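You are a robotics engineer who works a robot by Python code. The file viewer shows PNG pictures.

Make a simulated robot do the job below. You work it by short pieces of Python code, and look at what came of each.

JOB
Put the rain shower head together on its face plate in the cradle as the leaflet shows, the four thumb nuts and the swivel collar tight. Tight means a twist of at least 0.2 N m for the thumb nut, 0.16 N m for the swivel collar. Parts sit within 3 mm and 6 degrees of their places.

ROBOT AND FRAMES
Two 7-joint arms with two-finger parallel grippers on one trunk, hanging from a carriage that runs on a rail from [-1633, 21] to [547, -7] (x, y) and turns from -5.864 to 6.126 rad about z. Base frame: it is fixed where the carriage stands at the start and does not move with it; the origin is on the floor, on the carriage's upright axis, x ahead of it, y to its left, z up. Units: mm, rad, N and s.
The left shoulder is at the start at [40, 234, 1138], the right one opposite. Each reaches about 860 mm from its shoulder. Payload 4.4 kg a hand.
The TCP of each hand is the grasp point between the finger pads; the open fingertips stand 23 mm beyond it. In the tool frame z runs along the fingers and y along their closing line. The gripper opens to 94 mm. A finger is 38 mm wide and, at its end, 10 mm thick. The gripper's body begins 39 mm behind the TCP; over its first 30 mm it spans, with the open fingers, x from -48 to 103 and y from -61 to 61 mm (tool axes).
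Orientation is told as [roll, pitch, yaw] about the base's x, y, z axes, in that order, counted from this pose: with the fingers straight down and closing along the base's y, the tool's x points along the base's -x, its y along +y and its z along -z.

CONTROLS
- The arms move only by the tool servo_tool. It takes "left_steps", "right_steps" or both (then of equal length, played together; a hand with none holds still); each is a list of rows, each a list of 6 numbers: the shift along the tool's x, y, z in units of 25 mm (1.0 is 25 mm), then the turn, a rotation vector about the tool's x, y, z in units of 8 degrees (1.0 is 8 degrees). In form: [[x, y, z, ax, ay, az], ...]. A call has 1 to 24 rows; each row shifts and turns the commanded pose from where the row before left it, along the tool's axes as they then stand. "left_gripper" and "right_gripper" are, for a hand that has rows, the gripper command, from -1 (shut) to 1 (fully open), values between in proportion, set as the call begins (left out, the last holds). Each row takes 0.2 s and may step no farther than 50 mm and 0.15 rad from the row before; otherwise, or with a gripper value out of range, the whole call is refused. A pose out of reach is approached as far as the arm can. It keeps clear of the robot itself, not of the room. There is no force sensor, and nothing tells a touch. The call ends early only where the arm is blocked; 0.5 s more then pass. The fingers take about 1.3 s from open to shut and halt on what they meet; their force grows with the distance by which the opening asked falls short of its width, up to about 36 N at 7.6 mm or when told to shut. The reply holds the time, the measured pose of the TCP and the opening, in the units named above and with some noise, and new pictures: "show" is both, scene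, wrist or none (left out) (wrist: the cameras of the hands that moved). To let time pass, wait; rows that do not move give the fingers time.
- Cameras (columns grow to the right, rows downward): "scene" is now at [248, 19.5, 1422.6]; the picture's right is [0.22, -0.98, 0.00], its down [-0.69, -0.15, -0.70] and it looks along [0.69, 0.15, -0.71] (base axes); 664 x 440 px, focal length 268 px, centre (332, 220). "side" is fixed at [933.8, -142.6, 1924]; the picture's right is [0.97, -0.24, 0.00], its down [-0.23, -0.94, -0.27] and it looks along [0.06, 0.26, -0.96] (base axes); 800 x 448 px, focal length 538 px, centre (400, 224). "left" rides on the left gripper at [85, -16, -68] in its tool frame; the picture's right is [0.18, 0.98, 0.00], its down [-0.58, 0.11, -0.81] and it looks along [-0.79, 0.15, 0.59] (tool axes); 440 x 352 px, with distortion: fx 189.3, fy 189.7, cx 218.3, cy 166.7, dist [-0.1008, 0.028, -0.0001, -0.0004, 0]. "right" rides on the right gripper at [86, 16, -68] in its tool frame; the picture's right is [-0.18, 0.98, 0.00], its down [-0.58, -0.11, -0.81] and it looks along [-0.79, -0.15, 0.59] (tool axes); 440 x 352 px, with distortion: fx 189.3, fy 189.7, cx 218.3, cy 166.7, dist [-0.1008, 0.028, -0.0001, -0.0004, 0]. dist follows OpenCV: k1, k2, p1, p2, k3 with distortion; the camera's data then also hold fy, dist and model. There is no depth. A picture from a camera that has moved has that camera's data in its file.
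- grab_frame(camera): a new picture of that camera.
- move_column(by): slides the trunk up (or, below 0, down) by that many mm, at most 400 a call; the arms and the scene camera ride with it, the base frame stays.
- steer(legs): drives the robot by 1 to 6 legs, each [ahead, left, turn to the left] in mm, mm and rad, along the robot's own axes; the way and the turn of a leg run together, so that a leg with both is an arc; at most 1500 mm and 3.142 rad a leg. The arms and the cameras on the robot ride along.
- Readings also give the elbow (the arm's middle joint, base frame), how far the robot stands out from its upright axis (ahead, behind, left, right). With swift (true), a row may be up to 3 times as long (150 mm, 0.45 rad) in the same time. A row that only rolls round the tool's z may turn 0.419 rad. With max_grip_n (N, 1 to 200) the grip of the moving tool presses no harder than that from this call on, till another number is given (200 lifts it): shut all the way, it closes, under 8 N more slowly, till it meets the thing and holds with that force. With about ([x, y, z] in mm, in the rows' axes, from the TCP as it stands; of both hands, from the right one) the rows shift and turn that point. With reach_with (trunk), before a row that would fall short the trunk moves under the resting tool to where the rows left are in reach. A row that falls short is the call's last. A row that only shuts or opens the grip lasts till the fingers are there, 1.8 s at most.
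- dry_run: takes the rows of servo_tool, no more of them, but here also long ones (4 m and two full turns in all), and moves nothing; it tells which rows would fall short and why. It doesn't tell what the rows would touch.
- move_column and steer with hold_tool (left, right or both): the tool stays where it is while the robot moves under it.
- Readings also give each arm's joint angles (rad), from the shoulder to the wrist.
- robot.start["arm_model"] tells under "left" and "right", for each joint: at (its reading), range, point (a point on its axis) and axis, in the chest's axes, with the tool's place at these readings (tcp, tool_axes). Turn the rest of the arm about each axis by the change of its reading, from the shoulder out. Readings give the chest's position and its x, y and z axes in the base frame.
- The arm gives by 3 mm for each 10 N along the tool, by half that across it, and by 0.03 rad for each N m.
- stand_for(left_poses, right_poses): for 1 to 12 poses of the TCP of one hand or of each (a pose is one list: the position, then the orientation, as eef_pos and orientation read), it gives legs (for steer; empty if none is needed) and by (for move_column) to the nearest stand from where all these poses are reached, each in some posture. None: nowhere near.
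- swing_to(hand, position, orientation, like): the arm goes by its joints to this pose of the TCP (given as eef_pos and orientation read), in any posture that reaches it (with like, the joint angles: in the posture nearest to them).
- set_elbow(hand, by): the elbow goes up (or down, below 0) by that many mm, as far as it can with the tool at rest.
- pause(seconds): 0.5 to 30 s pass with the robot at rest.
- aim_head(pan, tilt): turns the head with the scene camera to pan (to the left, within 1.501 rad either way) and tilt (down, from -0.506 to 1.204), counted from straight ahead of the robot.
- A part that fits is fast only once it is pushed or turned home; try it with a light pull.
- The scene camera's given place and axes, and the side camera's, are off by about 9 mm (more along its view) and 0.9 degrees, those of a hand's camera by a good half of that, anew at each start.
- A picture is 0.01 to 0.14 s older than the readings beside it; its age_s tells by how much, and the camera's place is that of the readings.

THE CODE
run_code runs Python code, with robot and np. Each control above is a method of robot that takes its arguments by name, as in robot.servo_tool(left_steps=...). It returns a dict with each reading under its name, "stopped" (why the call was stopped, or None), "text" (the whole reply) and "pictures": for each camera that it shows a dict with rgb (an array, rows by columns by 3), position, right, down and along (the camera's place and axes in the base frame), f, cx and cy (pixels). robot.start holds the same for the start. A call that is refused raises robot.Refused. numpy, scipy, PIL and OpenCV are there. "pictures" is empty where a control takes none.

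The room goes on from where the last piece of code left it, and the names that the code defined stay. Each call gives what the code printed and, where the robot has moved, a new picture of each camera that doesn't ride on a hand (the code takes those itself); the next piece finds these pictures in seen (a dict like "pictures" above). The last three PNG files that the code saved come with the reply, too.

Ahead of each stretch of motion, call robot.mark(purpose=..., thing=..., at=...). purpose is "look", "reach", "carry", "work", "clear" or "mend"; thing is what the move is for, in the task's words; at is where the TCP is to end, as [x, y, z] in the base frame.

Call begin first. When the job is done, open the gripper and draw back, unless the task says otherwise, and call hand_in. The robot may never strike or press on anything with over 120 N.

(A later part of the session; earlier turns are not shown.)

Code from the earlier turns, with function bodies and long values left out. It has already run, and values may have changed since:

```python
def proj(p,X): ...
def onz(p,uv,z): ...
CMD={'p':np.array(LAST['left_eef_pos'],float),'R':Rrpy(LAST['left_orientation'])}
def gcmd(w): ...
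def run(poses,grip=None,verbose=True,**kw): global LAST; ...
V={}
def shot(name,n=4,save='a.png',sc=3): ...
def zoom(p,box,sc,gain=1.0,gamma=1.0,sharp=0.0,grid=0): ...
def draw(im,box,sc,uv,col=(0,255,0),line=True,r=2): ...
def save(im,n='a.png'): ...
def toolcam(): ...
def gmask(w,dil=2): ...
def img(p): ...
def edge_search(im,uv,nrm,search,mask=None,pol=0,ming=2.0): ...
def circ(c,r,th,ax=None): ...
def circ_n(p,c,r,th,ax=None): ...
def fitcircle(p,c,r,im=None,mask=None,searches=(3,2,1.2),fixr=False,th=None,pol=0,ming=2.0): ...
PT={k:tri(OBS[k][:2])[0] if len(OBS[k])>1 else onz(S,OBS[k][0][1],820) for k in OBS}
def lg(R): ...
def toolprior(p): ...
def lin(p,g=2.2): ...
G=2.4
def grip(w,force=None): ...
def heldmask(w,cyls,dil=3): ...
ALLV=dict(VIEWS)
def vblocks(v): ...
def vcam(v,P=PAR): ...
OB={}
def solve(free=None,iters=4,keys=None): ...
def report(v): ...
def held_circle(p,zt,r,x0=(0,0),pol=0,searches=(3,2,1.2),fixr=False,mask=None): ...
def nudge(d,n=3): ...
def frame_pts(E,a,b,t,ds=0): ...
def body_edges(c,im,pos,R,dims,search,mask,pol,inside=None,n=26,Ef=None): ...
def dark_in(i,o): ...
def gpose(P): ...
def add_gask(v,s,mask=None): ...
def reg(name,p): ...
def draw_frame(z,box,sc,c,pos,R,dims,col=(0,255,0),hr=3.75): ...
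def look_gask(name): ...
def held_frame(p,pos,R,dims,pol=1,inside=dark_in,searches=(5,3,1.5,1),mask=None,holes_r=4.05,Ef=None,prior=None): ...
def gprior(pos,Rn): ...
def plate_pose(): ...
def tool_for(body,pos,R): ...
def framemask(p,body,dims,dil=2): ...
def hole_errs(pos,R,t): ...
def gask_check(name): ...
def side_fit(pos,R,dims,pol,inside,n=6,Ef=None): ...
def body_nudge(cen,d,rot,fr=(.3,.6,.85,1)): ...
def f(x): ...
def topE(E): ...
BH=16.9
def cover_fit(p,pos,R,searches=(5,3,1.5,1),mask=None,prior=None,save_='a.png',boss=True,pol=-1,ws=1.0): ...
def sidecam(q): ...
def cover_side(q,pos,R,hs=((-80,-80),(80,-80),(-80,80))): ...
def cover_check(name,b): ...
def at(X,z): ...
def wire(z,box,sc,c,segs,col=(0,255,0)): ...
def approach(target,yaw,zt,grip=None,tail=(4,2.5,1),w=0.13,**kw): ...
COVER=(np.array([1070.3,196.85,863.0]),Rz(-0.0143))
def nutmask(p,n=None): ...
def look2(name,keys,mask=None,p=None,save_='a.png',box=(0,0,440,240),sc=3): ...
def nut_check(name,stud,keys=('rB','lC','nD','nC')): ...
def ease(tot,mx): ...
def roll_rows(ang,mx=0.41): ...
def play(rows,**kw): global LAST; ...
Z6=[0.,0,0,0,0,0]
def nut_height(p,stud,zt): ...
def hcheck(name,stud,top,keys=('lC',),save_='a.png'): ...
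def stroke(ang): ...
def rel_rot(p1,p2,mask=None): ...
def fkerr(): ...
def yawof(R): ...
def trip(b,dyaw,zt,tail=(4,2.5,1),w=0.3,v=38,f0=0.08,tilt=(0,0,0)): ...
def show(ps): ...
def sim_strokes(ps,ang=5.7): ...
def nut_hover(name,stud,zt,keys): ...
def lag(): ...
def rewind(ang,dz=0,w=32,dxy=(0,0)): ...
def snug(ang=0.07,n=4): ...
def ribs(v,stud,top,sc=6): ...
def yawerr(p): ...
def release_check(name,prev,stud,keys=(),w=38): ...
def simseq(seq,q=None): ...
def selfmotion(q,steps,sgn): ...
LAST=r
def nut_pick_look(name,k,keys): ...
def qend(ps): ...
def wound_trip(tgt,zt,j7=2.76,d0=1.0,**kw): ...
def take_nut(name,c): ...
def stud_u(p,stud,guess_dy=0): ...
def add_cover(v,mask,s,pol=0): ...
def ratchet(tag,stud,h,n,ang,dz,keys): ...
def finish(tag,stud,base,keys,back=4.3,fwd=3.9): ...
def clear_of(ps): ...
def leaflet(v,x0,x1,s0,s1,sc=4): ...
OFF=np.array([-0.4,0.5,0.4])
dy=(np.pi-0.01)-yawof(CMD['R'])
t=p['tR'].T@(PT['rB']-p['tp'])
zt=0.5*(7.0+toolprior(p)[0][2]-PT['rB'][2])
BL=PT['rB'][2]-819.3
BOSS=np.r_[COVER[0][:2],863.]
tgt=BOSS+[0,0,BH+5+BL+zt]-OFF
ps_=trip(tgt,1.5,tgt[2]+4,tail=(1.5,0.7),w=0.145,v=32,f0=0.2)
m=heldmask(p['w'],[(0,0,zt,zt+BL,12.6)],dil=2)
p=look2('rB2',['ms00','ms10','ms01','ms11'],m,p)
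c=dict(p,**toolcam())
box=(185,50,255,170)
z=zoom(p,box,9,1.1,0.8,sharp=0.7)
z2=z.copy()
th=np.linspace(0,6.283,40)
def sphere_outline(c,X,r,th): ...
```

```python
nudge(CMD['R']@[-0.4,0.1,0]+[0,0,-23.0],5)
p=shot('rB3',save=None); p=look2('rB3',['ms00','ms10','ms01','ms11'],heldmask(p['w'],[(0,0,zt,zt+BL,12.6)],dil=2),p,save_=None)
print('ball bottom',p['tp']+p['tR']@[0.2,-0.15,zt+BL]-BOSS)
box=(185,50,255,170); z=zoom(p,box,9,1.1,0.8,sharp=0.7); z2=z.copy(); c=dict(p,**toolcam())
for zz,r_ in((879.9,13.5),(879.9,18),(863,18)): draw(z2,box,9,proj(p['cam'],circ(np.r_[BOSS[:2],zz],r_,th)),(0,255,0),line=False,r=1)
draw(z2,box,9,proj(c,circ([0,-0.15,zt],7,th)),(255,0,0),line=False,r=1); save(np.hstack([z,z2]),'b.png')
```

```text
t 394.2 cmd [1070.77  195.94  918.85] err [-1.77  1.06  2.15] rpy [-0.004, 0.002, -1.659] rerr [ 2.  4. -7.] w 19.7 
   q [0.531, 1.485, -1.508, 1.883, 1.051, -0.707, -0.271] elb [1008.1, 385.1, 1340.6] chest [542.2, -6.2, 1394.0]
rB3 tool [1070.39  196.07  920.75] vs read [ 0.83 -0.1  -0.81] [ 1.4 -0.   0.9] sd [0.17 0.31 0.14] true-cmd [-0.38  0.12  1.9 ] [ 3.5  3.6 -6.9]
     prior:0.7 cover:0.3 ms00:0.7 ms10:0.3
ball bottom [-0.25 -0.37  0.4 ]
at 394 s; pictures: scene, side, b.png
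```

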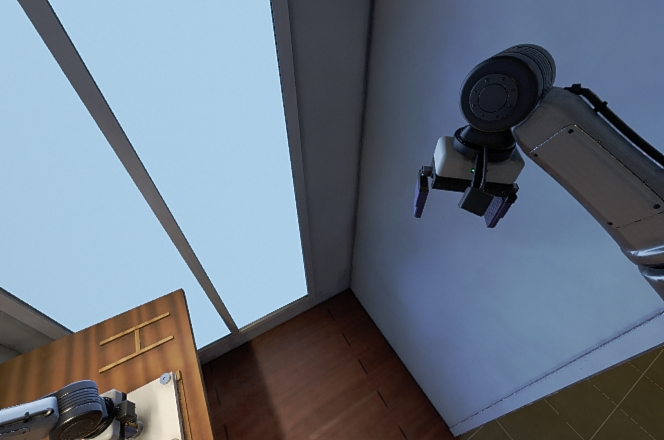

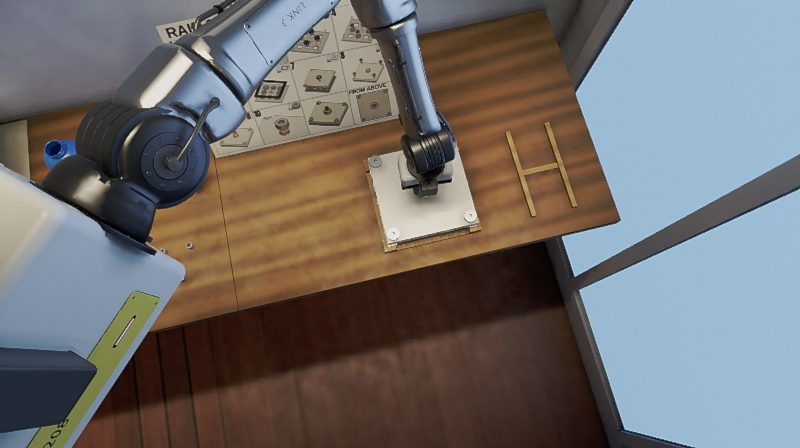

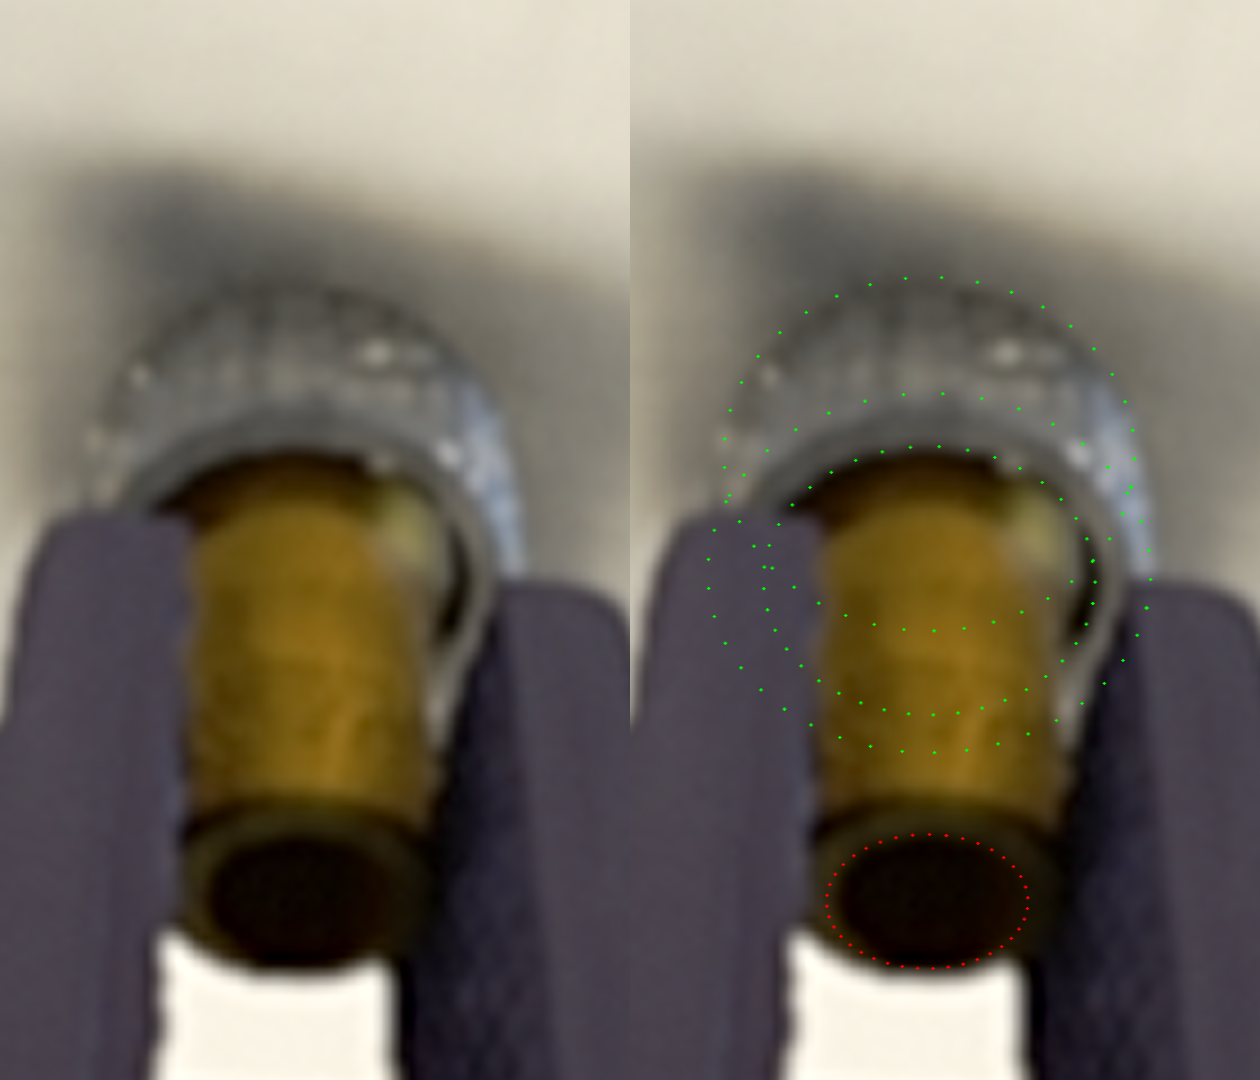

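```python
robot.mark(purpose='clear',thing='ball joint',at=[float(BOSS[0]),float(BOSS[1]),944.0])
play([Z6],left_gripper=gcmd(40))
p=shot('rB4',save=None); p=look2('rB4',['ms00','ms10','ms01','ms11'],heldmask(p['w'],[(0,0,zt,zt+BL,12.6)],dil=2),p,save_=None)
TOP=BOSS+[0,0,BL+0.3]
o=fitcircle(p['cam'],TOP,7,im=lin(p,G),searches=(2,1.2,1),pol=1,ming=0.02); print('neck top off the axis',o['c']-TOP,o['r'],o['frac'])
box=(185,50,255,170); z=zoom(p,box,9,1.15,0.65,sharp=0.7); z2=z.copy()
for zz,r_ in((879.9,13.5),(TOP[2],7),(TOP[2]-1,10.4)): draw(z2,box,9,proj(p['cam'],circ(np.r_[BOSS[:2],zz],r_,th)),(0,255,0),line=False,r=1)
save(np.hstack([z,z2]),'b.png')
ps_=trip(np.r_[PT['lC'][:2],867]-OFF,0.35-yawof(CMD['R']),946,tail=(4,2.5,1),w=0.145,v=38,f0=0.08); show(ps_); clear_of(ps_+[(ps_[-1][0]-[0,0,20],ps_[-1][1])])
```

```text
t 395.0 cmd [1070.77  195.94  918.85] err [-0.07  0.36  1.35] rpy [-0.006, 0.002, -1.659] rerr [ 2.  6. -7.] w 39.7 
   q [0.529, 1.482, -1.508, 1.88, 1.051, -0.703, -0.271] elb [1008.8, 386.9, 1339.6] chest [542.2, -6.2, 1393.9]
   turn left [[2.618, -3.142]]
rB4 tool [1070.56  196.39  919.69] vs read [ 0.    0.77 -0.12] [0.5 0.1 0.7] sd [0.18 0.36 0.16] true-cmd [-0.21  0.45  0.84] [ 2.6  5.2 -6.7]
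     prior:0.5 cover:0.3 ms00:0.3
neck top off the axis [-0.24 -0.11  0.  ] 7.013450793854443 0.43333333333333335
21 [(1071, 196, 928, -1.6), (1072, 198, 943, -1.48), (1076, 208, 946, -1.34), (1081, 220, 946, -1.2), (1086, 231, 946, -1.06), (1091, 243, 946, -0.92), (1096, 254, 946, -0.78), (1101, 266, 946, -0.64), (1107, 278, 946, -0.5), (1112, 289, 946, -0.36), (1117, 301, 946, -0.22), (1122, 312, 946, -0.08), (1127, 324, 946, 0.06), (1132, 335, 946, 0.2), (1136, 345, 941, 0.34), (1137, 348, 911, 0.35), (1137, 348, 886, 0.35), (1137, 348, 874, 0.35), (1137, 348, 870, 0.35), (1137, 348, 868, 0.35), (1137, 348, 867, 0.35)]
q end [ 0.44  1.45 -1.62  1.36  1.8  -0.41  0.86] elbow max y 413.0 margin [1.59 0.92 0.95 0.58 1.07 1.28 2.04]
every row is in reach
clear of leaflet 4, of bottle 354
at 395 s; pictures: scene, side, b.png
```

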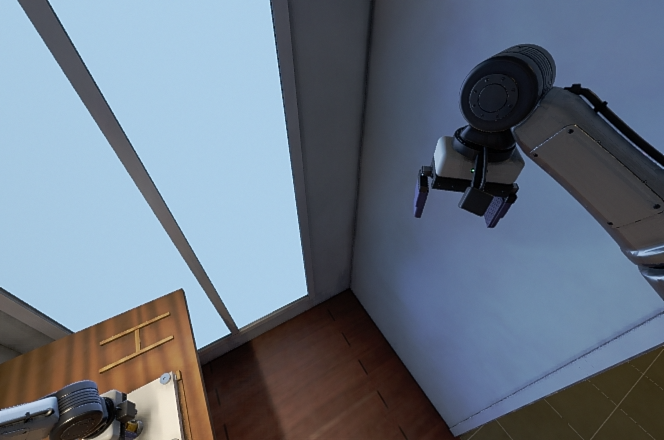

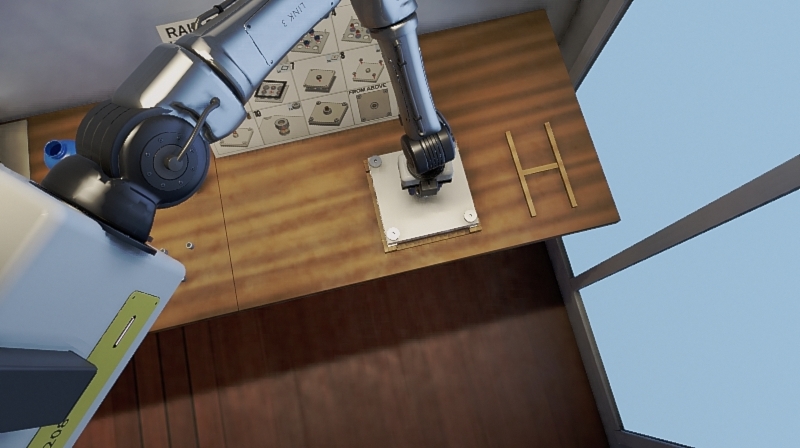

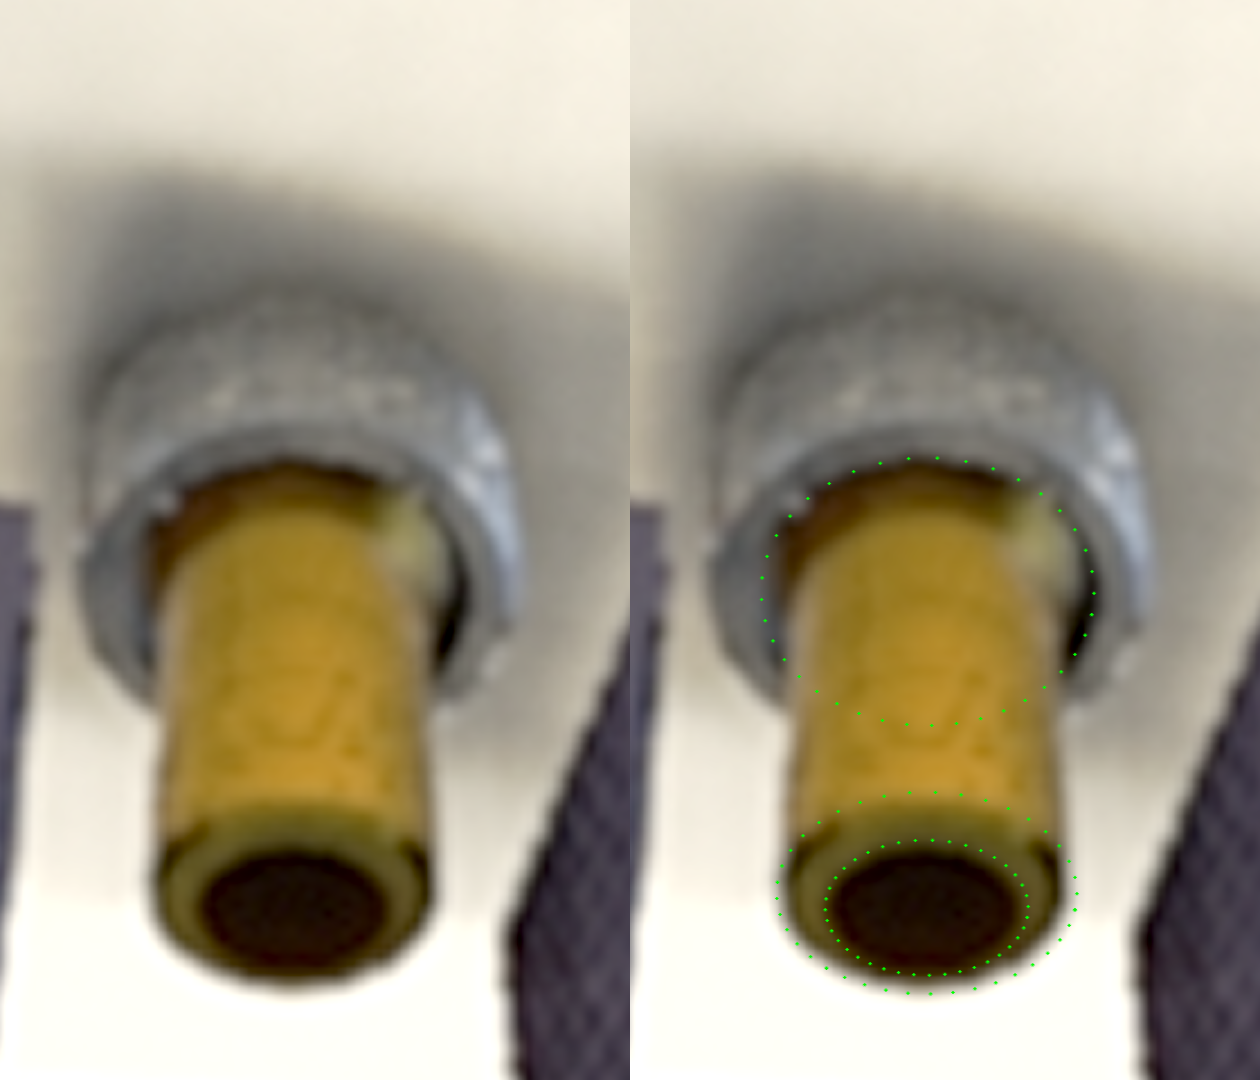

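```python
def clear_of(ps):
    box=np.array([[x,y,z] for x in np.linspace(-48,103,8) for y in(-61,61) for z in(-39,-110)]+[[x,y,23] for x in(-19,19) for y in(-42,42)],float); m1=1e9
    for p,R in ps:
        W=p+box@R.T; d=np.hypot(np.maximum(0,((387+0.62*(W[:,2]-820))-W[:,1])*0.85),np.maximum(0,W[:,0]-1081)); m1=min(m1,d.min())
    print('clear of leaflet %.0f'%m1); return m1
assert clear_of(ps_+[(ps_[-1][0]-[0,0,20],ps_[-1][1])])>15
robot.mark(purpose='reach',thing='swivel collar',at=[float(PT['lC'][0]),float(PT['lC'][1]),847.8])
run(ps_,grip=58)
p=look2('lC0',['lC','ms11'],gmask(LAST['left_grip_width'])); t=p['tR'].T@(PT['lC']-p['tp']); print(t); c=held_circle(p,t[2],11.1,x0=t[:2]); held_circle(p,t[2],21.9,x0=t[:2])
```

```text
clear of leaflet 25
t 399.5 cmd [1137.13  347.5   866.6 ] err [-1.23  1.3   0.2 ] rpy [0.005, 0.001, 0.35] rerr [ 4.  3. -0.] w 57.8 
   q [0.49, 1.452, -1.676, 1.361, 1.799, -0.401, 0.862] elb [1007.5, 388.2, 1326.0] chest [543.8, -7.7, 1394.1]
lC0 tool [1136.12  347.98  867.61] vs read [0.23 0.05 0.66] [ 1.  -0.2 -0.5] sd [0.17 0.07 0.14] true-cmd [-1.01  0.48  1.01] [ 5.6  2.5 -0.7]
     prior:0.5 cover:0.5 lC:0.7 ms11:0.4
[-0.6  -0.35 26.9 ]
  held [ 0.96 -0.98 26.9 ] r 10.29 frac 0.90 rms 0.26
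  held [-0.5  -0.49 26.9 ] r 21.92 frac 0.92 rms 0.17
at 400 s; pictures: scene, side, a.png
```

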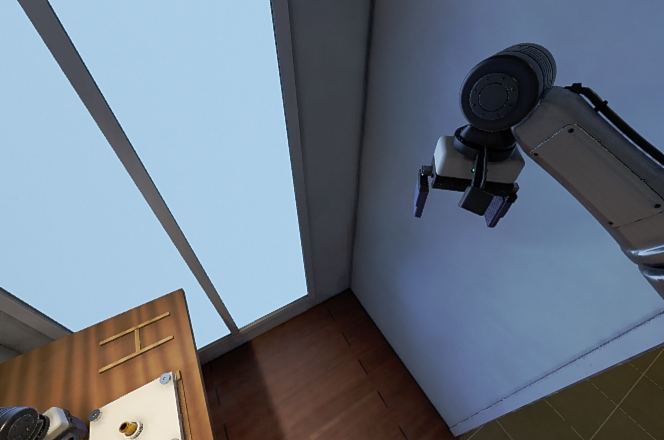

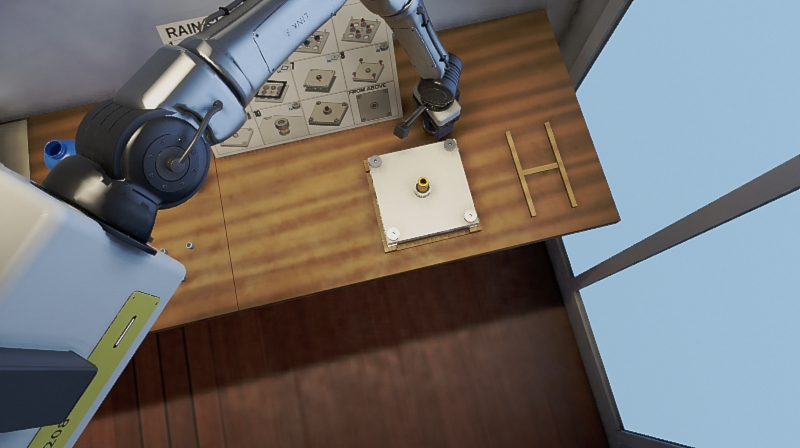

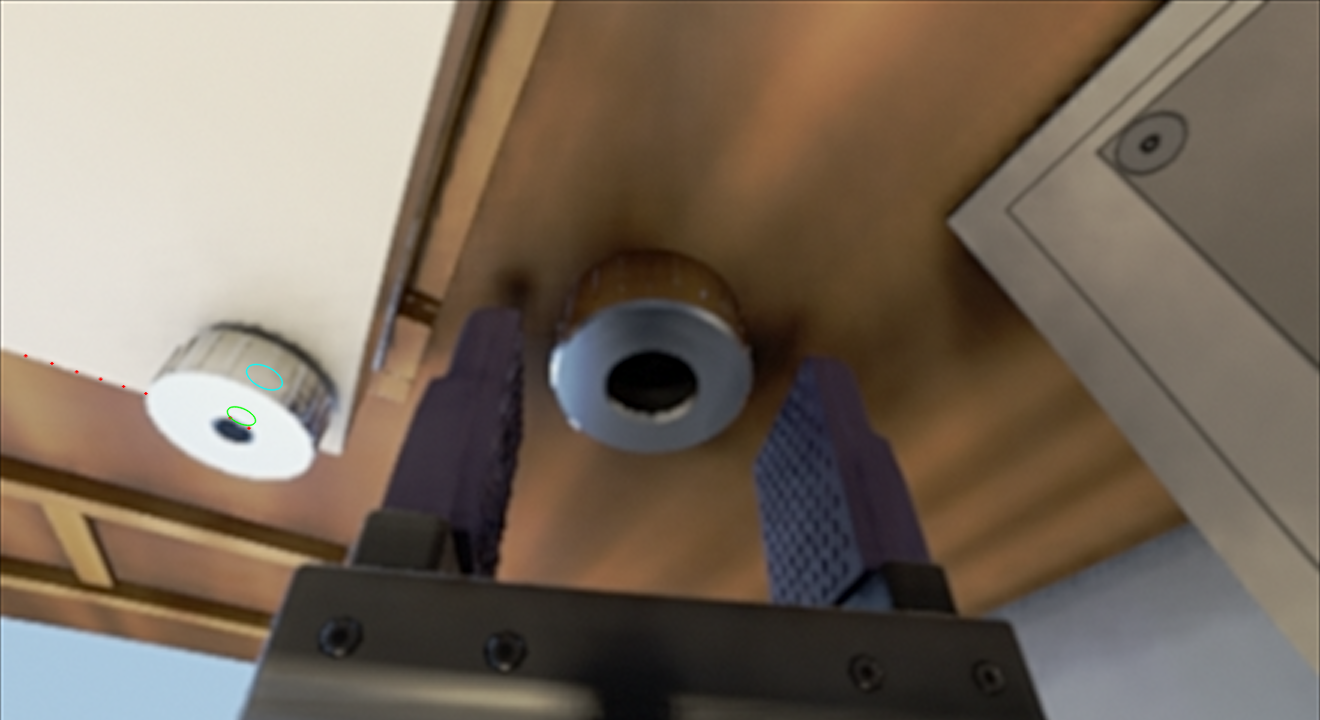

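```python
body_nudge(CMD['p']+[0,0,-18],CMD['R']@[-0.4,-0.25,19.4],[-0.003,-0.001,0],fr=(.3,.65,.9,1)); grip(0)
p=shot('lC1',save=None); p=look2('lC1',['ms11'],heldmask(p['w'],[(0,0,7.5,29,23)],dil=2),p,save_=None); zt=0.5*(7.5+p['tp'][2]-PT['lC'][2]); print(zt)
COL=held_circle(p,zt,21.9,searches=(2,1.2,1)); RCOL=p['tR'].T.copy(); save(zoom(p,(140,70,300,200),6,1.2,0.7,sharp=0.7),'c.png')
assert 42<LAST['left_grip_width']<48
CH=21.4; tgt=TOP+[-0.1,-0.1,5+CH+zt]-OFF
ps_=wound_trip(tgt,tgt[2]+5,tail=(1.5,0.7),w=0.145,v=36,f0=0.25); clear_of(ps_); print([(*p.round().tolist(),round(yawof(R),2)) for p,R in ps_])
```

```text
t 400.6 cmd [1137.57  347.46  847.2 ] err [-2.27  0.64 -0.5 ] rpy [0.005, 0.002, 0.349] rerr [ 7.  5. -1.] w 57.8 
   q [0.463, 1.401, -1.67, 1.299, 1.848, -0.386, 0.817] elb [1006.9, 378.6, 1309.9] chest [543.7, -7.7, 1394.1]
t 401.9 cmd [1137.57  347.46  847.2 ] err [-2.27  0.84 -0.5 ] rpy [0.005, 0.002, 0.349] rerr [ 7.  5. -1.] w 44.9 
   q [0.463, 1.401, -1.67, 1.299, 1.847, -0.386, 0.817] elb [1006.9, 378.6, 1309.9] chest [543.7, -7.7, 1394.1]
lC1 tool [1136.76  347.35  847.78] vs read [ 0.93 -0.69  0.27] [-0.1  0.   0.1] sd [0.56 0.19 0.29] true-cmd [-0.81 -0.1   0.58] [ 6.7  4.5 -2. ]
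     prior:0.6 ms11:0.2
7.282610547774482
  held [-0.37 -0.13  7.28] r 21.83 frac 0.68 rms 0.08
dyaw 1.03 q [ 0.61  1.54 -1.55  1.95  1.07 -0.73  2.76] elbow [1004.  394. 1360.] max y 413.0 rows 13 j7 max 2.76
clear of leaflet 28
[(1138.0, 347.0, 860.0, 0.38), (1138.0, 347.0, 886.0, 0.45), (1138.0, 347.0, 919.0, 0.53), (1136.0, 343.0, 946.0, 0.61), (1126.0, 322.0, 952.0, 0.74), (1115.0, 297.0, 952.0, 0.87), (1104.0, 271.0, 952.0, 1.0), (1092.0, 245.0, 952.0, 1.13), (1081.0, 220.0, 952.0, 1.26), (1074.0, 203.0, 951.0, 1.35), (1071.0, 196.0, 949.0, 1.38), (1071.0, 196.0, 947.0, 1.38), (1071.0, 196.0, 947.0, 1.38)]
at 402 s; pictures: scene, side, c.png
```

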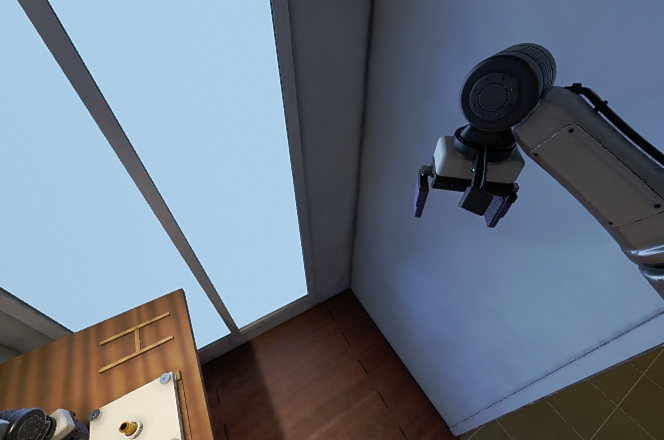

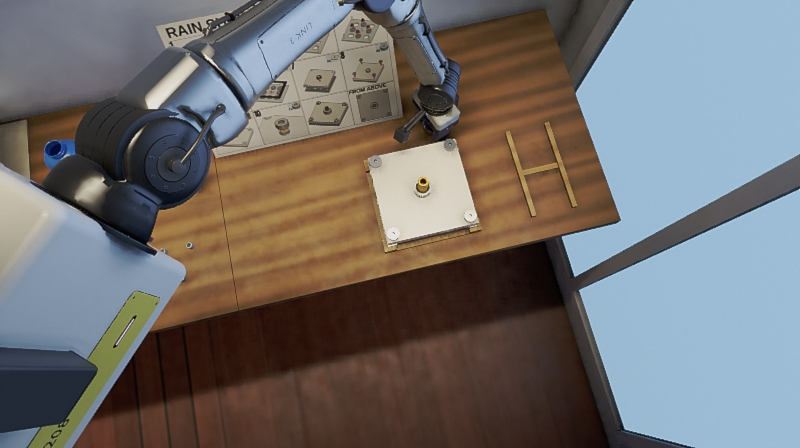

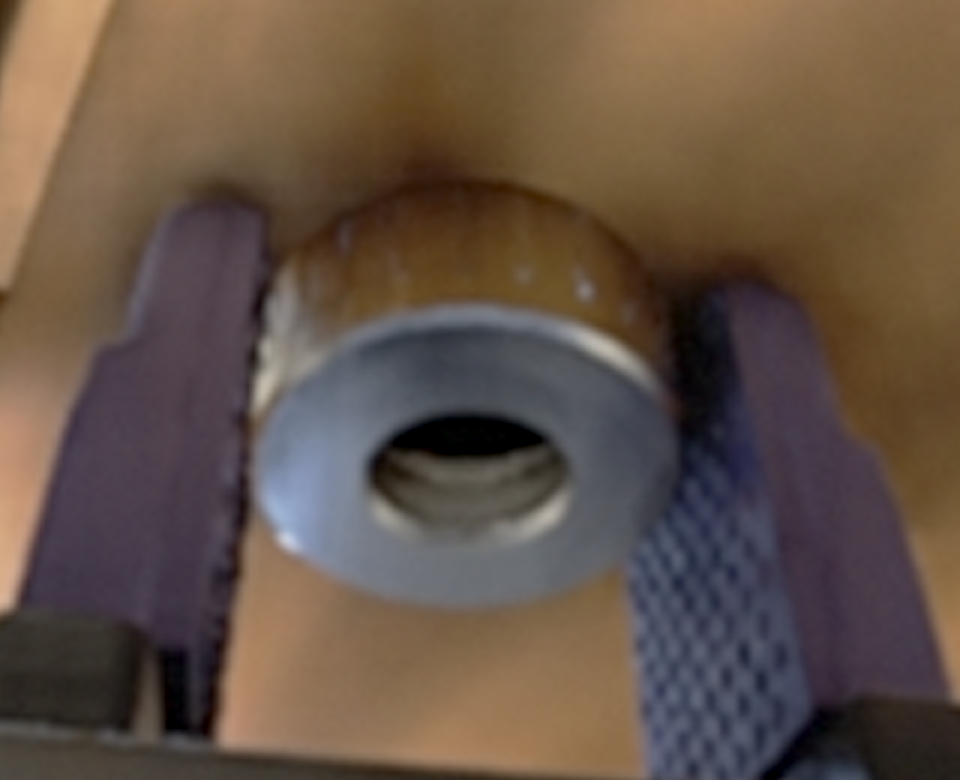

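```python
robot.mark(purpose='carry',thing='swivel collar',at=[float(BOSS[0]),float(BOSS[1]),898.0])
run(ps_)
MK=['ms00','ms10','ms01','ms11']
def col_check(name,zt,save_='b.png'):
    p=shot(name,save=None); p=look2(name,MK,heldmask(p['w'],[(0,0,zt,zt+CH,23.3),(0,0,p['eef'][2]-TOP[2],zt,10.6)],dil=2),p)
    cc=held_circle(p,zt,21.85,searches=(2,1.2,1),mask=gmask(p['w'],1)); W=p['tp']+p['tR']@cc; print('   collar top minus axis',(W-BOSS)[:2],'top z %.2f'%W[2],'tilt mrad',(1000*lg(p['tR']@RCOL))[:2])
    box=(165,55,275,180); z=zoom(p,box,7,1.15,0.7,sharp=0.7); z2=z.copy(); th=np.linspace(0,6.283,40)
    for zz,r_,col in((879.9,13.5,(0,255,0)),(863,18,(0,255,0)),(TOP[2],7,(0,255,255))): draw(z2,box,7,proj(p['cam'],circ(np.r_[BOSS[:2],zz],r_,th)),col,line=False,r=1)
    for r_ in(11.2,21.85): draw(z2,box,7,proj(dict(p,**toolcam()),circ(cc,r_,th)),(255,0,0),line=False,r=1)
    save(np.hstack([z,z2]),save_); return p,W
p,W=col_check('lC2',zt)
```

```text
t 404.8 cmd [1070.6   196.25  946.67] err [-1.3   1.55  0.83] rpy [0.0, -0.004, 1.375] rerr [ 4. -1. -5.] w 44.9 
   q [0.56, 1.545, -1.499, 1.955, 1.072, -0.742, 2.756] elb [1001.9, 397.6, 1360.6] chest [543.7, -7.7, 1394.1]
lC2 tool [1069.64  197.29  947.71] vs read [ 0.05 -0.    0.36] [-0.3 -0.  -0.1] sd [0.22 0.8  0.23] true-cmd [-0.96  1.04  1.04] [ 4.6 -0.7 -5.9]
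     prior:0.2 cover:0.2
  held [-0.08  1.34  7.28] r 22.74 frac 0.57 rms 0.43
   collar top minus axis [-1.96  0.82] top z 940.43 tilt mrad [ 2.22 -8.11]
at 405 s; pictures: scene, side, a.png, b.png
```

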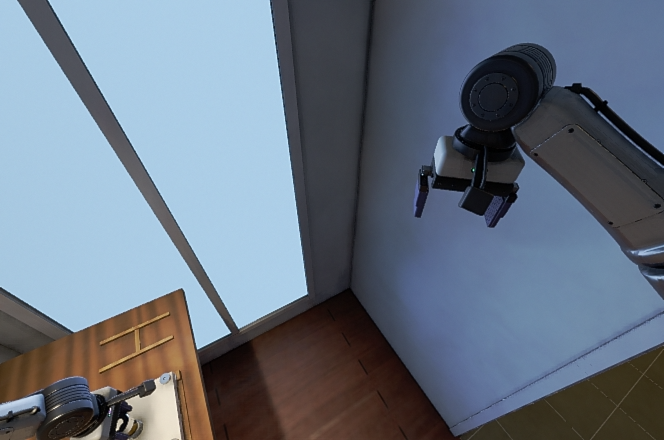

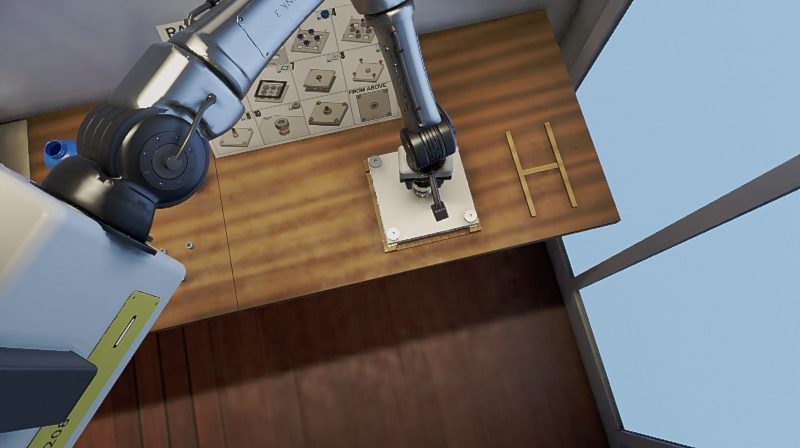

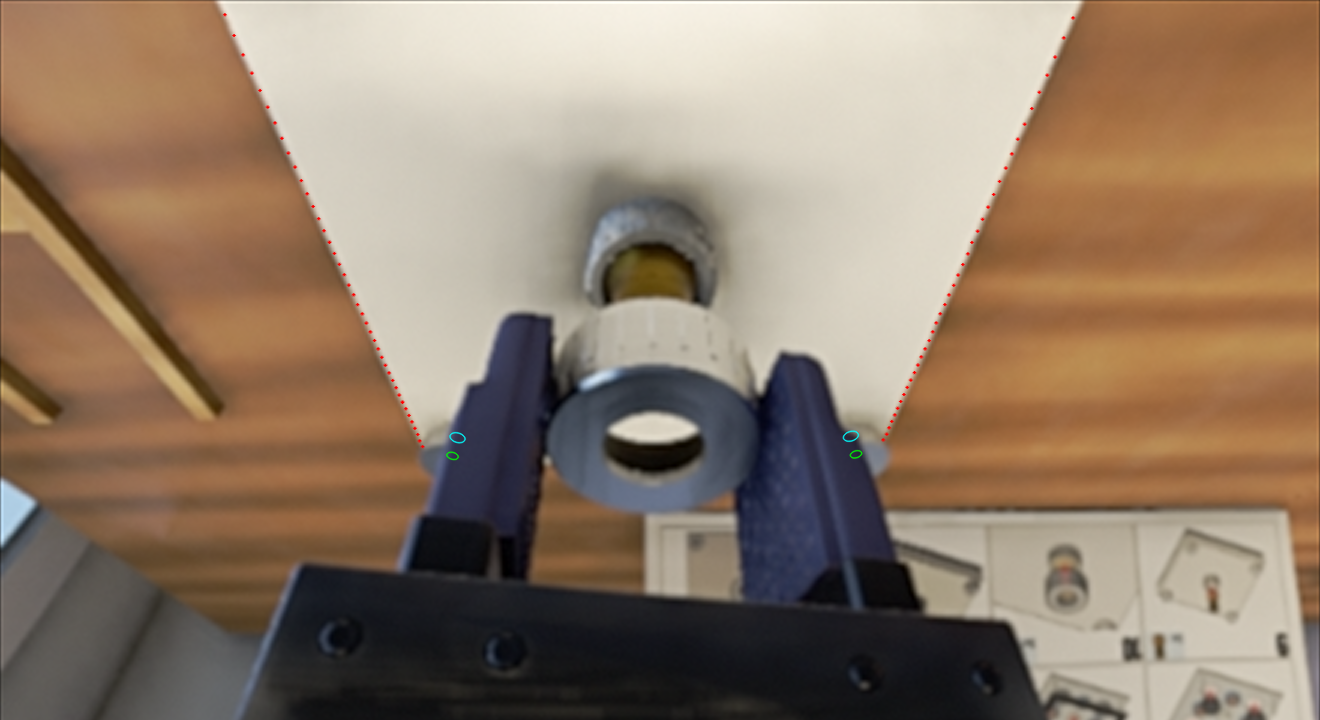

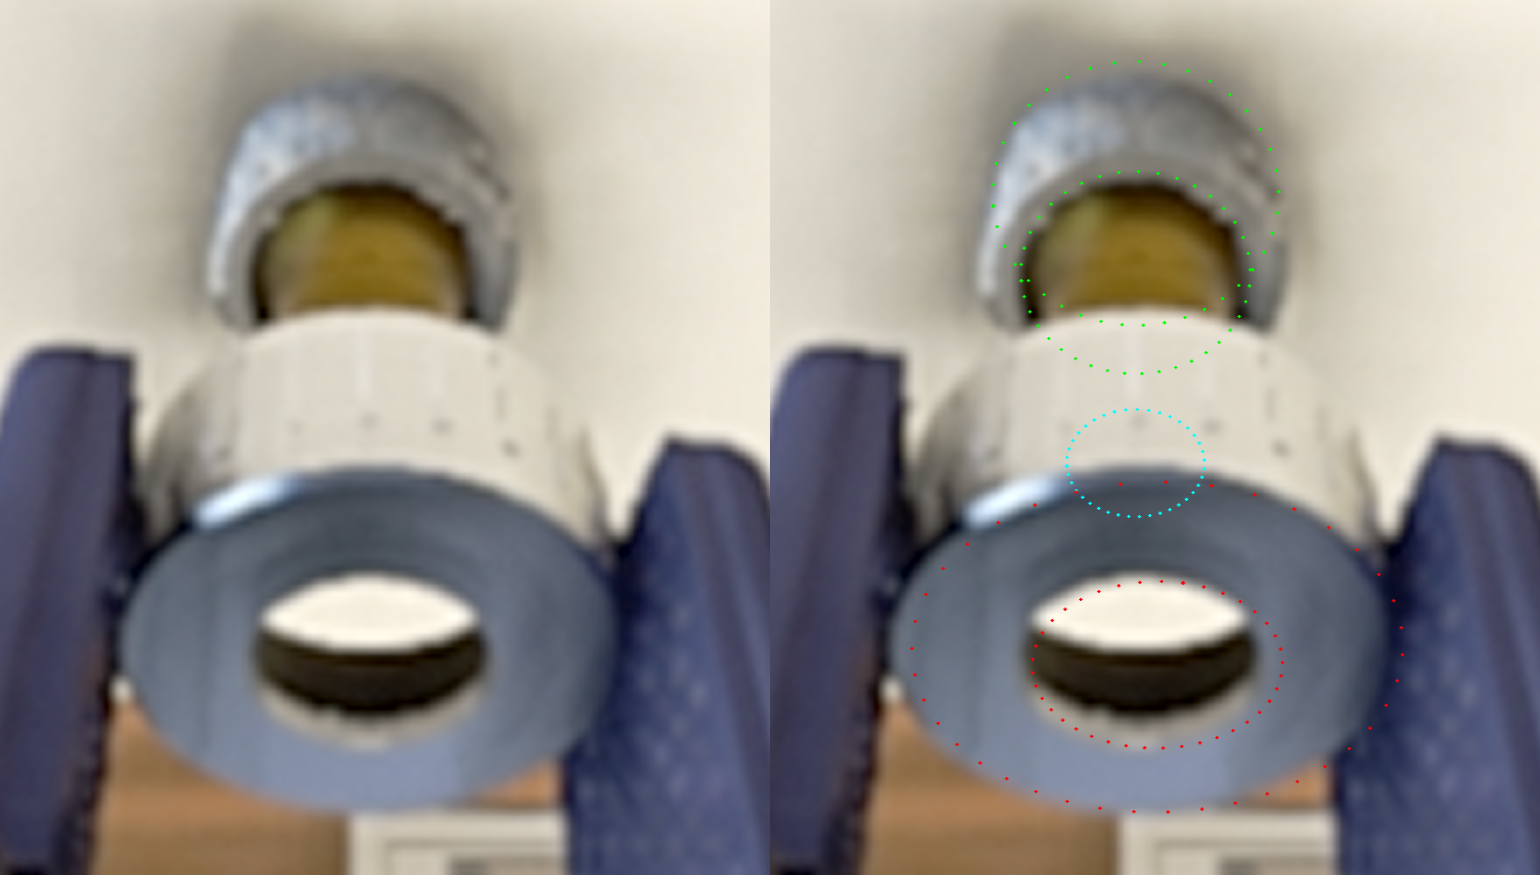

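```python
def add_rim(v,mask):
    c=vcam(v); a0=np.arctan2(*(c['position'][:2]-BOSS[:2])[::-1]); th=a0+np.linspace(-1.5,1.5,24); X=circ(BOSS+[0,0,BH],13.4,th)
    uv,n=circ_n(c,BOSS+[0,0,BH],13.4,th); e,ok,g=edge_search(img(ALLV[v]),uv,n,2.0,mask,1,3)
    if ok.sum()<10: return
    X,e,n=X[ok],e[ok],n[ok]
    def f(P):
        r=((proj(vcam(v,P),X)-e)*n).sum(1); b=r.sum()/(len(r)+6); return np.r_[(r-b)/0.45,b/0.25]
    OB[(v,'rim')]=(vblocks(v),f)
def col_hole(p,zt,x0=(0,-0.1)):
    c=dict(p,**toolcam()); o=fitcircle(c,[x0[0],x0[1],zt],10.9,im=img(p),searches=(2,1.2,1),th=np.r_[np.linspace(-2.0,2.0,40)],ming=3)
    print('   hole',o['c'],'r %.2f rms %.2f'%(o['r'],o['rms']))
    for nm,th_ in(('near',np.linspace(-0.5,0.5,11)),('far',np.pi+np.linspace(-0.5,0.5,11))):
        for r_ in(10.9,22.0):
            uv,n=circ_n(c,[0,-0.1,zt],r_,th_); e,ok,g=edge_search(img(p),uv,n,1.8,None,0,2); Wc=np.array([onz(c,u,zt) for u in e[ok]]); print('     ',nm,r_,np.median(np.hypot(Wc[:,0],Wc[:,1]+0.1)).round(2),end='')
    print(); return o['c']
for v in('lC1','lC2'): col_hole(V[v],zt)
p=V['lC2']; m=heldmask(p['w'],[(0,0,zt,zt+CH,23.3)],dil=1); add_rim('lC2',m); solve(free=['v_lC2'],keys=[k for k in OB if k[0]=='lC2'],iters=6); report('lC2')
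# same rim fit on the picture where the neck was measured, as a check
q=V['rB2']; print('rB2 before',q['tp']); add_rim('rB2',heldmask(q['w'],[(0,0,7,57,12.6)],dil=0)*0); solve(free=['v_rB2'],keys=[k for k in OB if k[0]=='rB2'],iters=6); report('rB2')
```

```text
hole [-0.67  0.02  7.28] r 11.01 rms 0.08
      near 10.9 10.37      near 22.0 21.34      far 10.9 10.95      far 22.0 22.48
   hole [ 0.88 -0.41  7.28] r 10.36 rms 0.17
      near 10.9 11.1      near 22.0 22.98      far 10.9 11.68      far 22.0 22.66
lC2 tool [1069.3   196.41  947.66] vs read [-0.3  -0.88  0.31] [-0.4 -2.  -0.1] sd [0.17 0.26 0.23] true-cmd [-1.3   0.16  0.99] [ 4.5 -2.7 -5.8]
     prior:0.8 cover:0.2 rim:0.6
rB2 before [1070.64  196.92  942.8 ]
rB2 tool [1070.84  196.96  942.83] vs read [0.64 0.2  0.6 ] [1.1 1.5 0.1] sd [0.15 0.22 0.17] true-cmd [0.14 0.61 0.98] [ 3.4  5.5 -6. ]
     prior:0.7 cover:0.3 ms00:0.3 ms10:0.5 rim:1.9
at 405 s; pictures: none, as the robot has not moved
```

```python
COL=np.array([-0.3,-0.12,zt])
body_nudge(CMD['p']+[0,0,-12],[0.6,0.0,-30],[-0.001,0.005,0],fr=(.17,.42,.64,.8,.91,.97,1))
def col_check(name,save_='b.png'):
    zt=COL[2]; p=shot(name,save=None); p=look2(name,MK,heldmask(p['w'],[(0,0,zt,zt+CH,23.3),(0,0,min(zt,p['eef'][2]-TOP[2]),zt,10.6)],dil=2),p)
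    W=p['tp']+p['tR']@COL; print('   collar top minus axis',(W-BOSS)[:2],'top z %.2f'%W[2],'tilt mrad',(1000*lg(p['tR']@RCOL))[:2])
    box=(165,55,275,190); z=zoom(p,box,7,1.15,0.7,sharp=0.7); z2=z.copy(); th=np.linspace(0,6.283,40)
    for zz,r_,col in((863,18,(0,255,0)),(TOP[2],7,(0,255,255))): draw(z2,box,7,proj(p['cam'],circ(np.r_[BOSS[:2],zz],r_,th)),col,line=False,r=1)
    for r_ in(11.0,22.3): draw(z2,box,7,proj(dict(p,**toolcam()),circ(COL,r_,th)),(255,0,0),line=False,r=1)
    save(np.hstack([z,z2]),save_); return p,W
p,W=col_check('lC3')
```

```text
t 406.5 cmd [1071.26  196.26  916.67] err [-1.76  0.84  1.13] rpy [0.0, -0.004, 1.375] rerr [ 5. -6. -5.] w 44.9 
   q [0.531, 1.48, -1.513, 1.878, 1.042, -0.702, 2.768] elb [1007.8, 386.2, 1339.2] chest [543.7, -7.7, 1394.1]
lC3 tool [1070.11  196.14  917.73] vs read [ 0.63 -0.87 -0.03] [-0.3 -0.2  0.1] sd [0.2  0.47 0.17] true-cmd [-1.15 -0.13  1.06] [ 5.1 -5.3 -6.6]
     prior:0.6 cover:0.2
   collar top minus axis [-0.01 -0.41] top z 910.45 tilt mrad [ 1.97 -7.42]
at 407 s; pictures: scene, side, a.png, b.png
```

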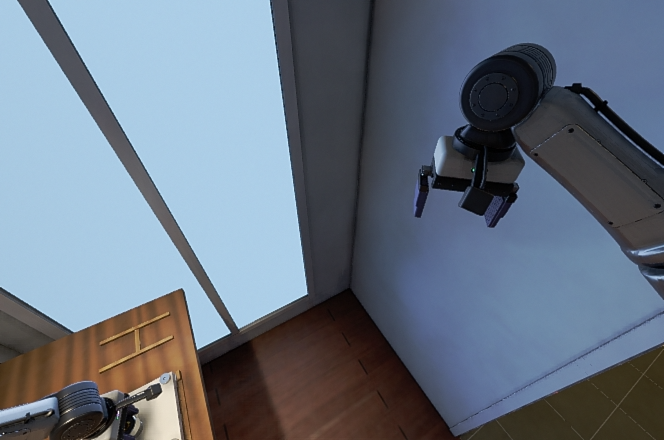

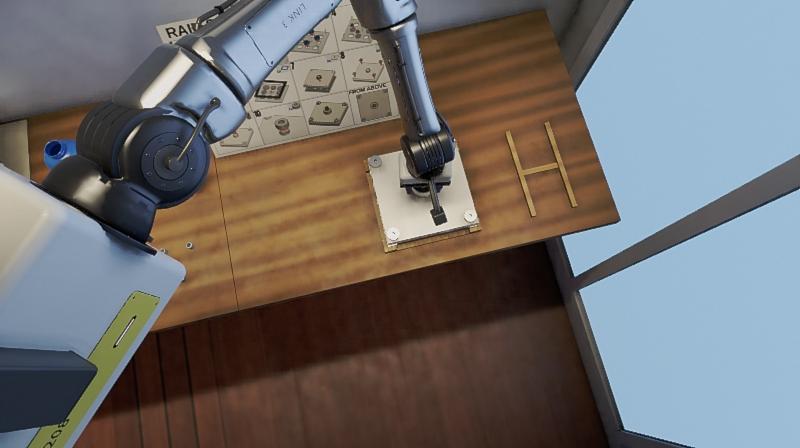

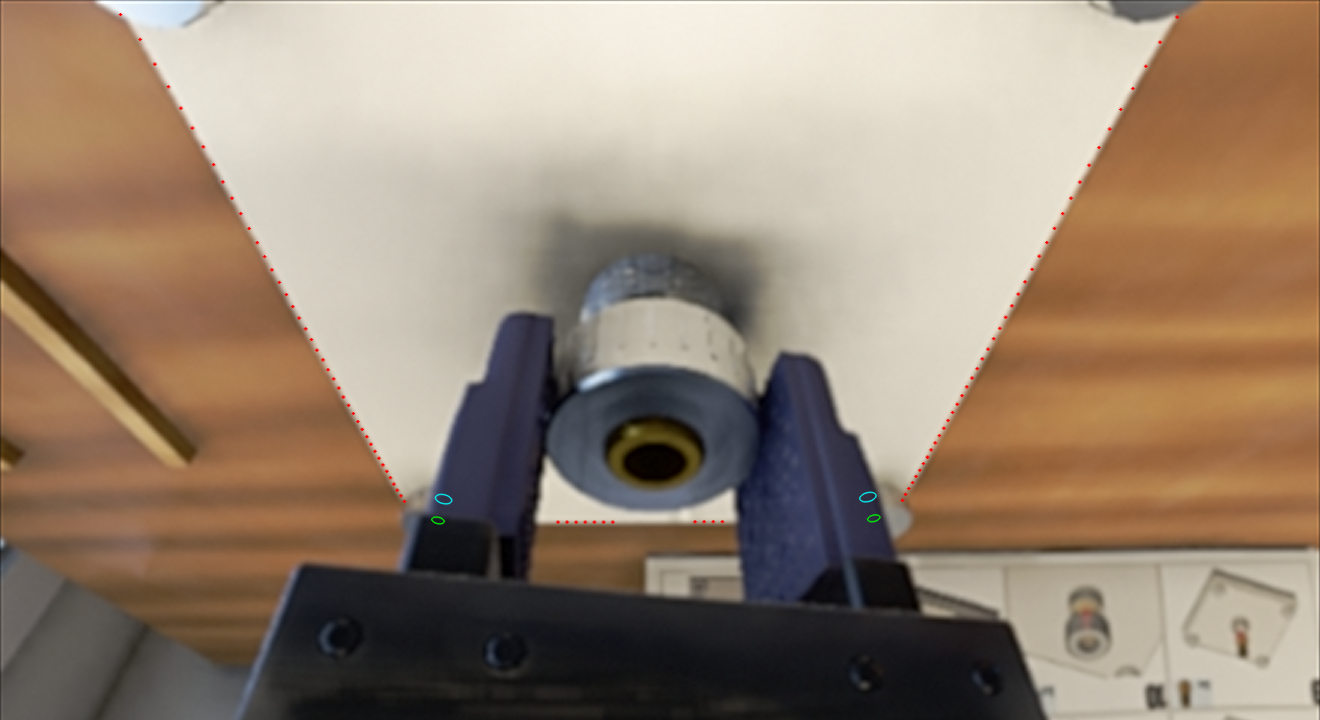

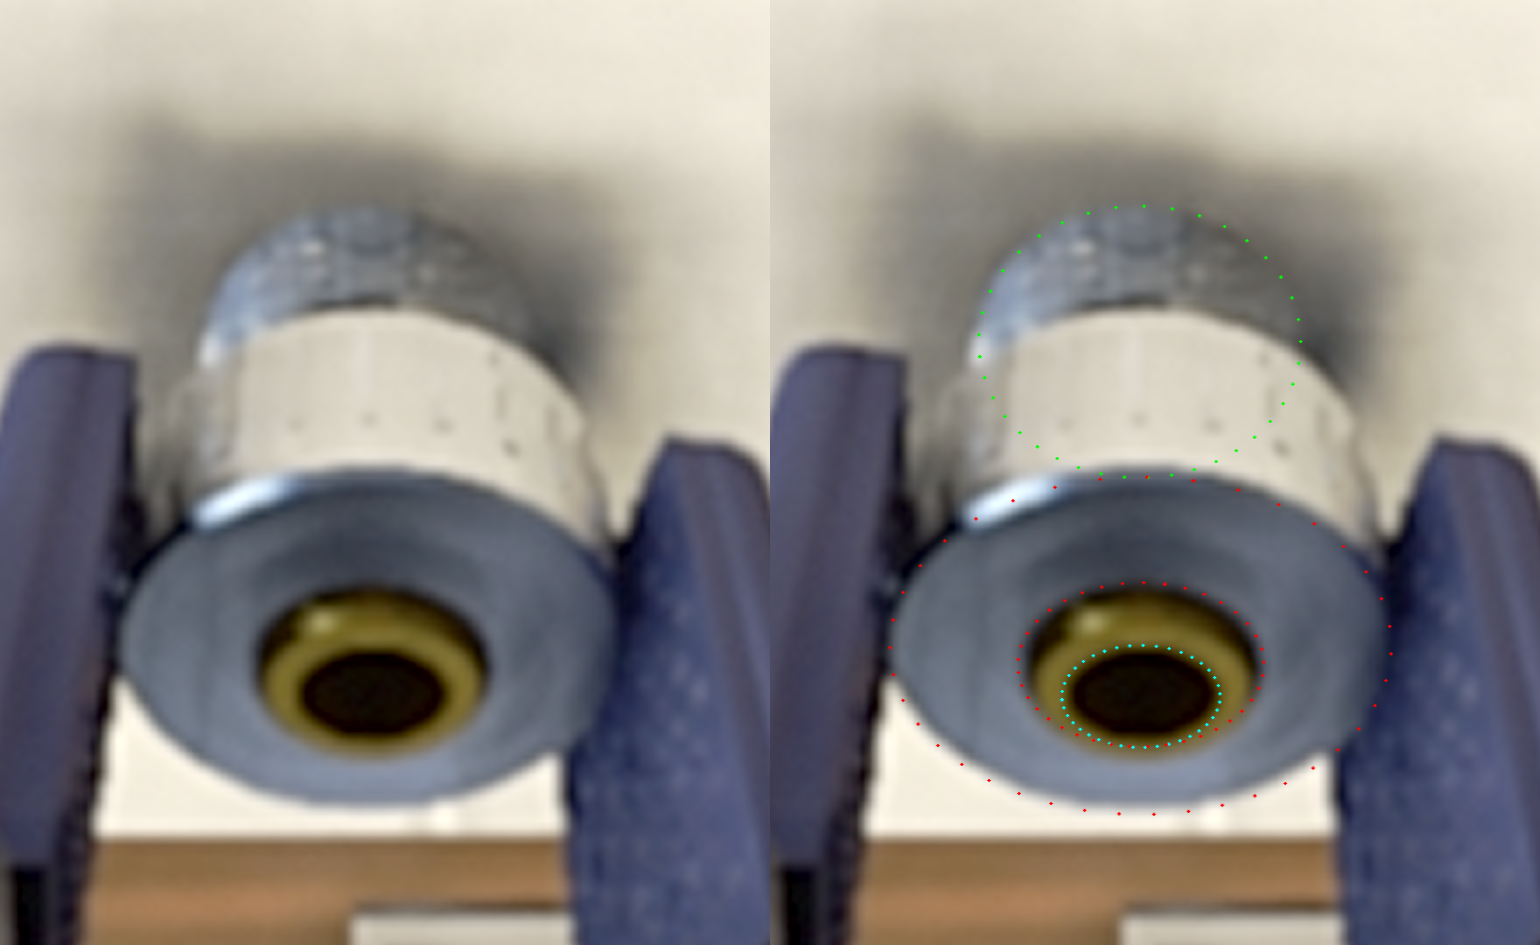

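```python
body_nudge(CMD['p']+[0,0,-25],[0.0,0.2,-15],[-0.001,0.003,0],fr=(.3,.62,.85,1))
p,W=col_check('lC4')
give=p['tp'][2]-CMD['p'][2]-1.0; print('give',give)
for i in range(2):
    if give>1.2: break
    nudge([0,0,-4],2); p,W=col_check('lC5_%d'%i); give=p['tp'][2]-CMD['p'][2]-1.0; print('give',give)
```

```text
t 407.6 cmd [1071.33  196.49  901.67] err [-1.13  0.21  0.43] rpy [0.011, 0.004, 1.373] rerr [ 0.  4. -8.] w 44.9 
   q [0.518, 1.449, -1.517, 1.833, 1.059, -0.679, 2.745] elb [1010.4, 378.8, 1327.8] chest [543.7, -7.7, 1394.1]
lC4 tool [1070.67  196.65  903.02] vs read [0.   0.29 0.31] [0.4 0.  0.8] sd [0.19 0.46 0.15] true-cmd [-0.66  0.16  1.35] [ 1.7  3.5 -6.9]
     prior:0.3 cover:0.2
   collar top minus axis [0.47 0.07] top z 895.74 tilt mrad [4.02 5.53]
give 0.3498399018847067
t 408.2 cmd [1071.33  196.49  897.67] err [-1.23  0.61  2.53] rpy [0.009, 0.004, 1.373] rerr [-0.  2. -8.] w 44.9 
   q [0.513, 1.443, -1.518, 1.827, 1.052, -0.675, 2.751] elb [1010.9, 379.4, 1327.7] chest [543.7, -7.7, 1394.2]
lC5_0 tool [1070.27  196.69  900.4 ] vs read [ 0.64 -0.2  -0.2 ] [ 0.1 -0.3  0.7] sd [0.19 0.47 0.15] true-cmd [-1.06  0.2   2.72] [ 1.   2.2 -6.6]
     prior:0.4 cover:0.2
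   collar top minus axis [0.07 0.1 ] top z 893.11 tilt mrad [2.8  4.73]
give 1.7249521027858918
at 408 s; pictures: scene, side, a.png, b.png
```

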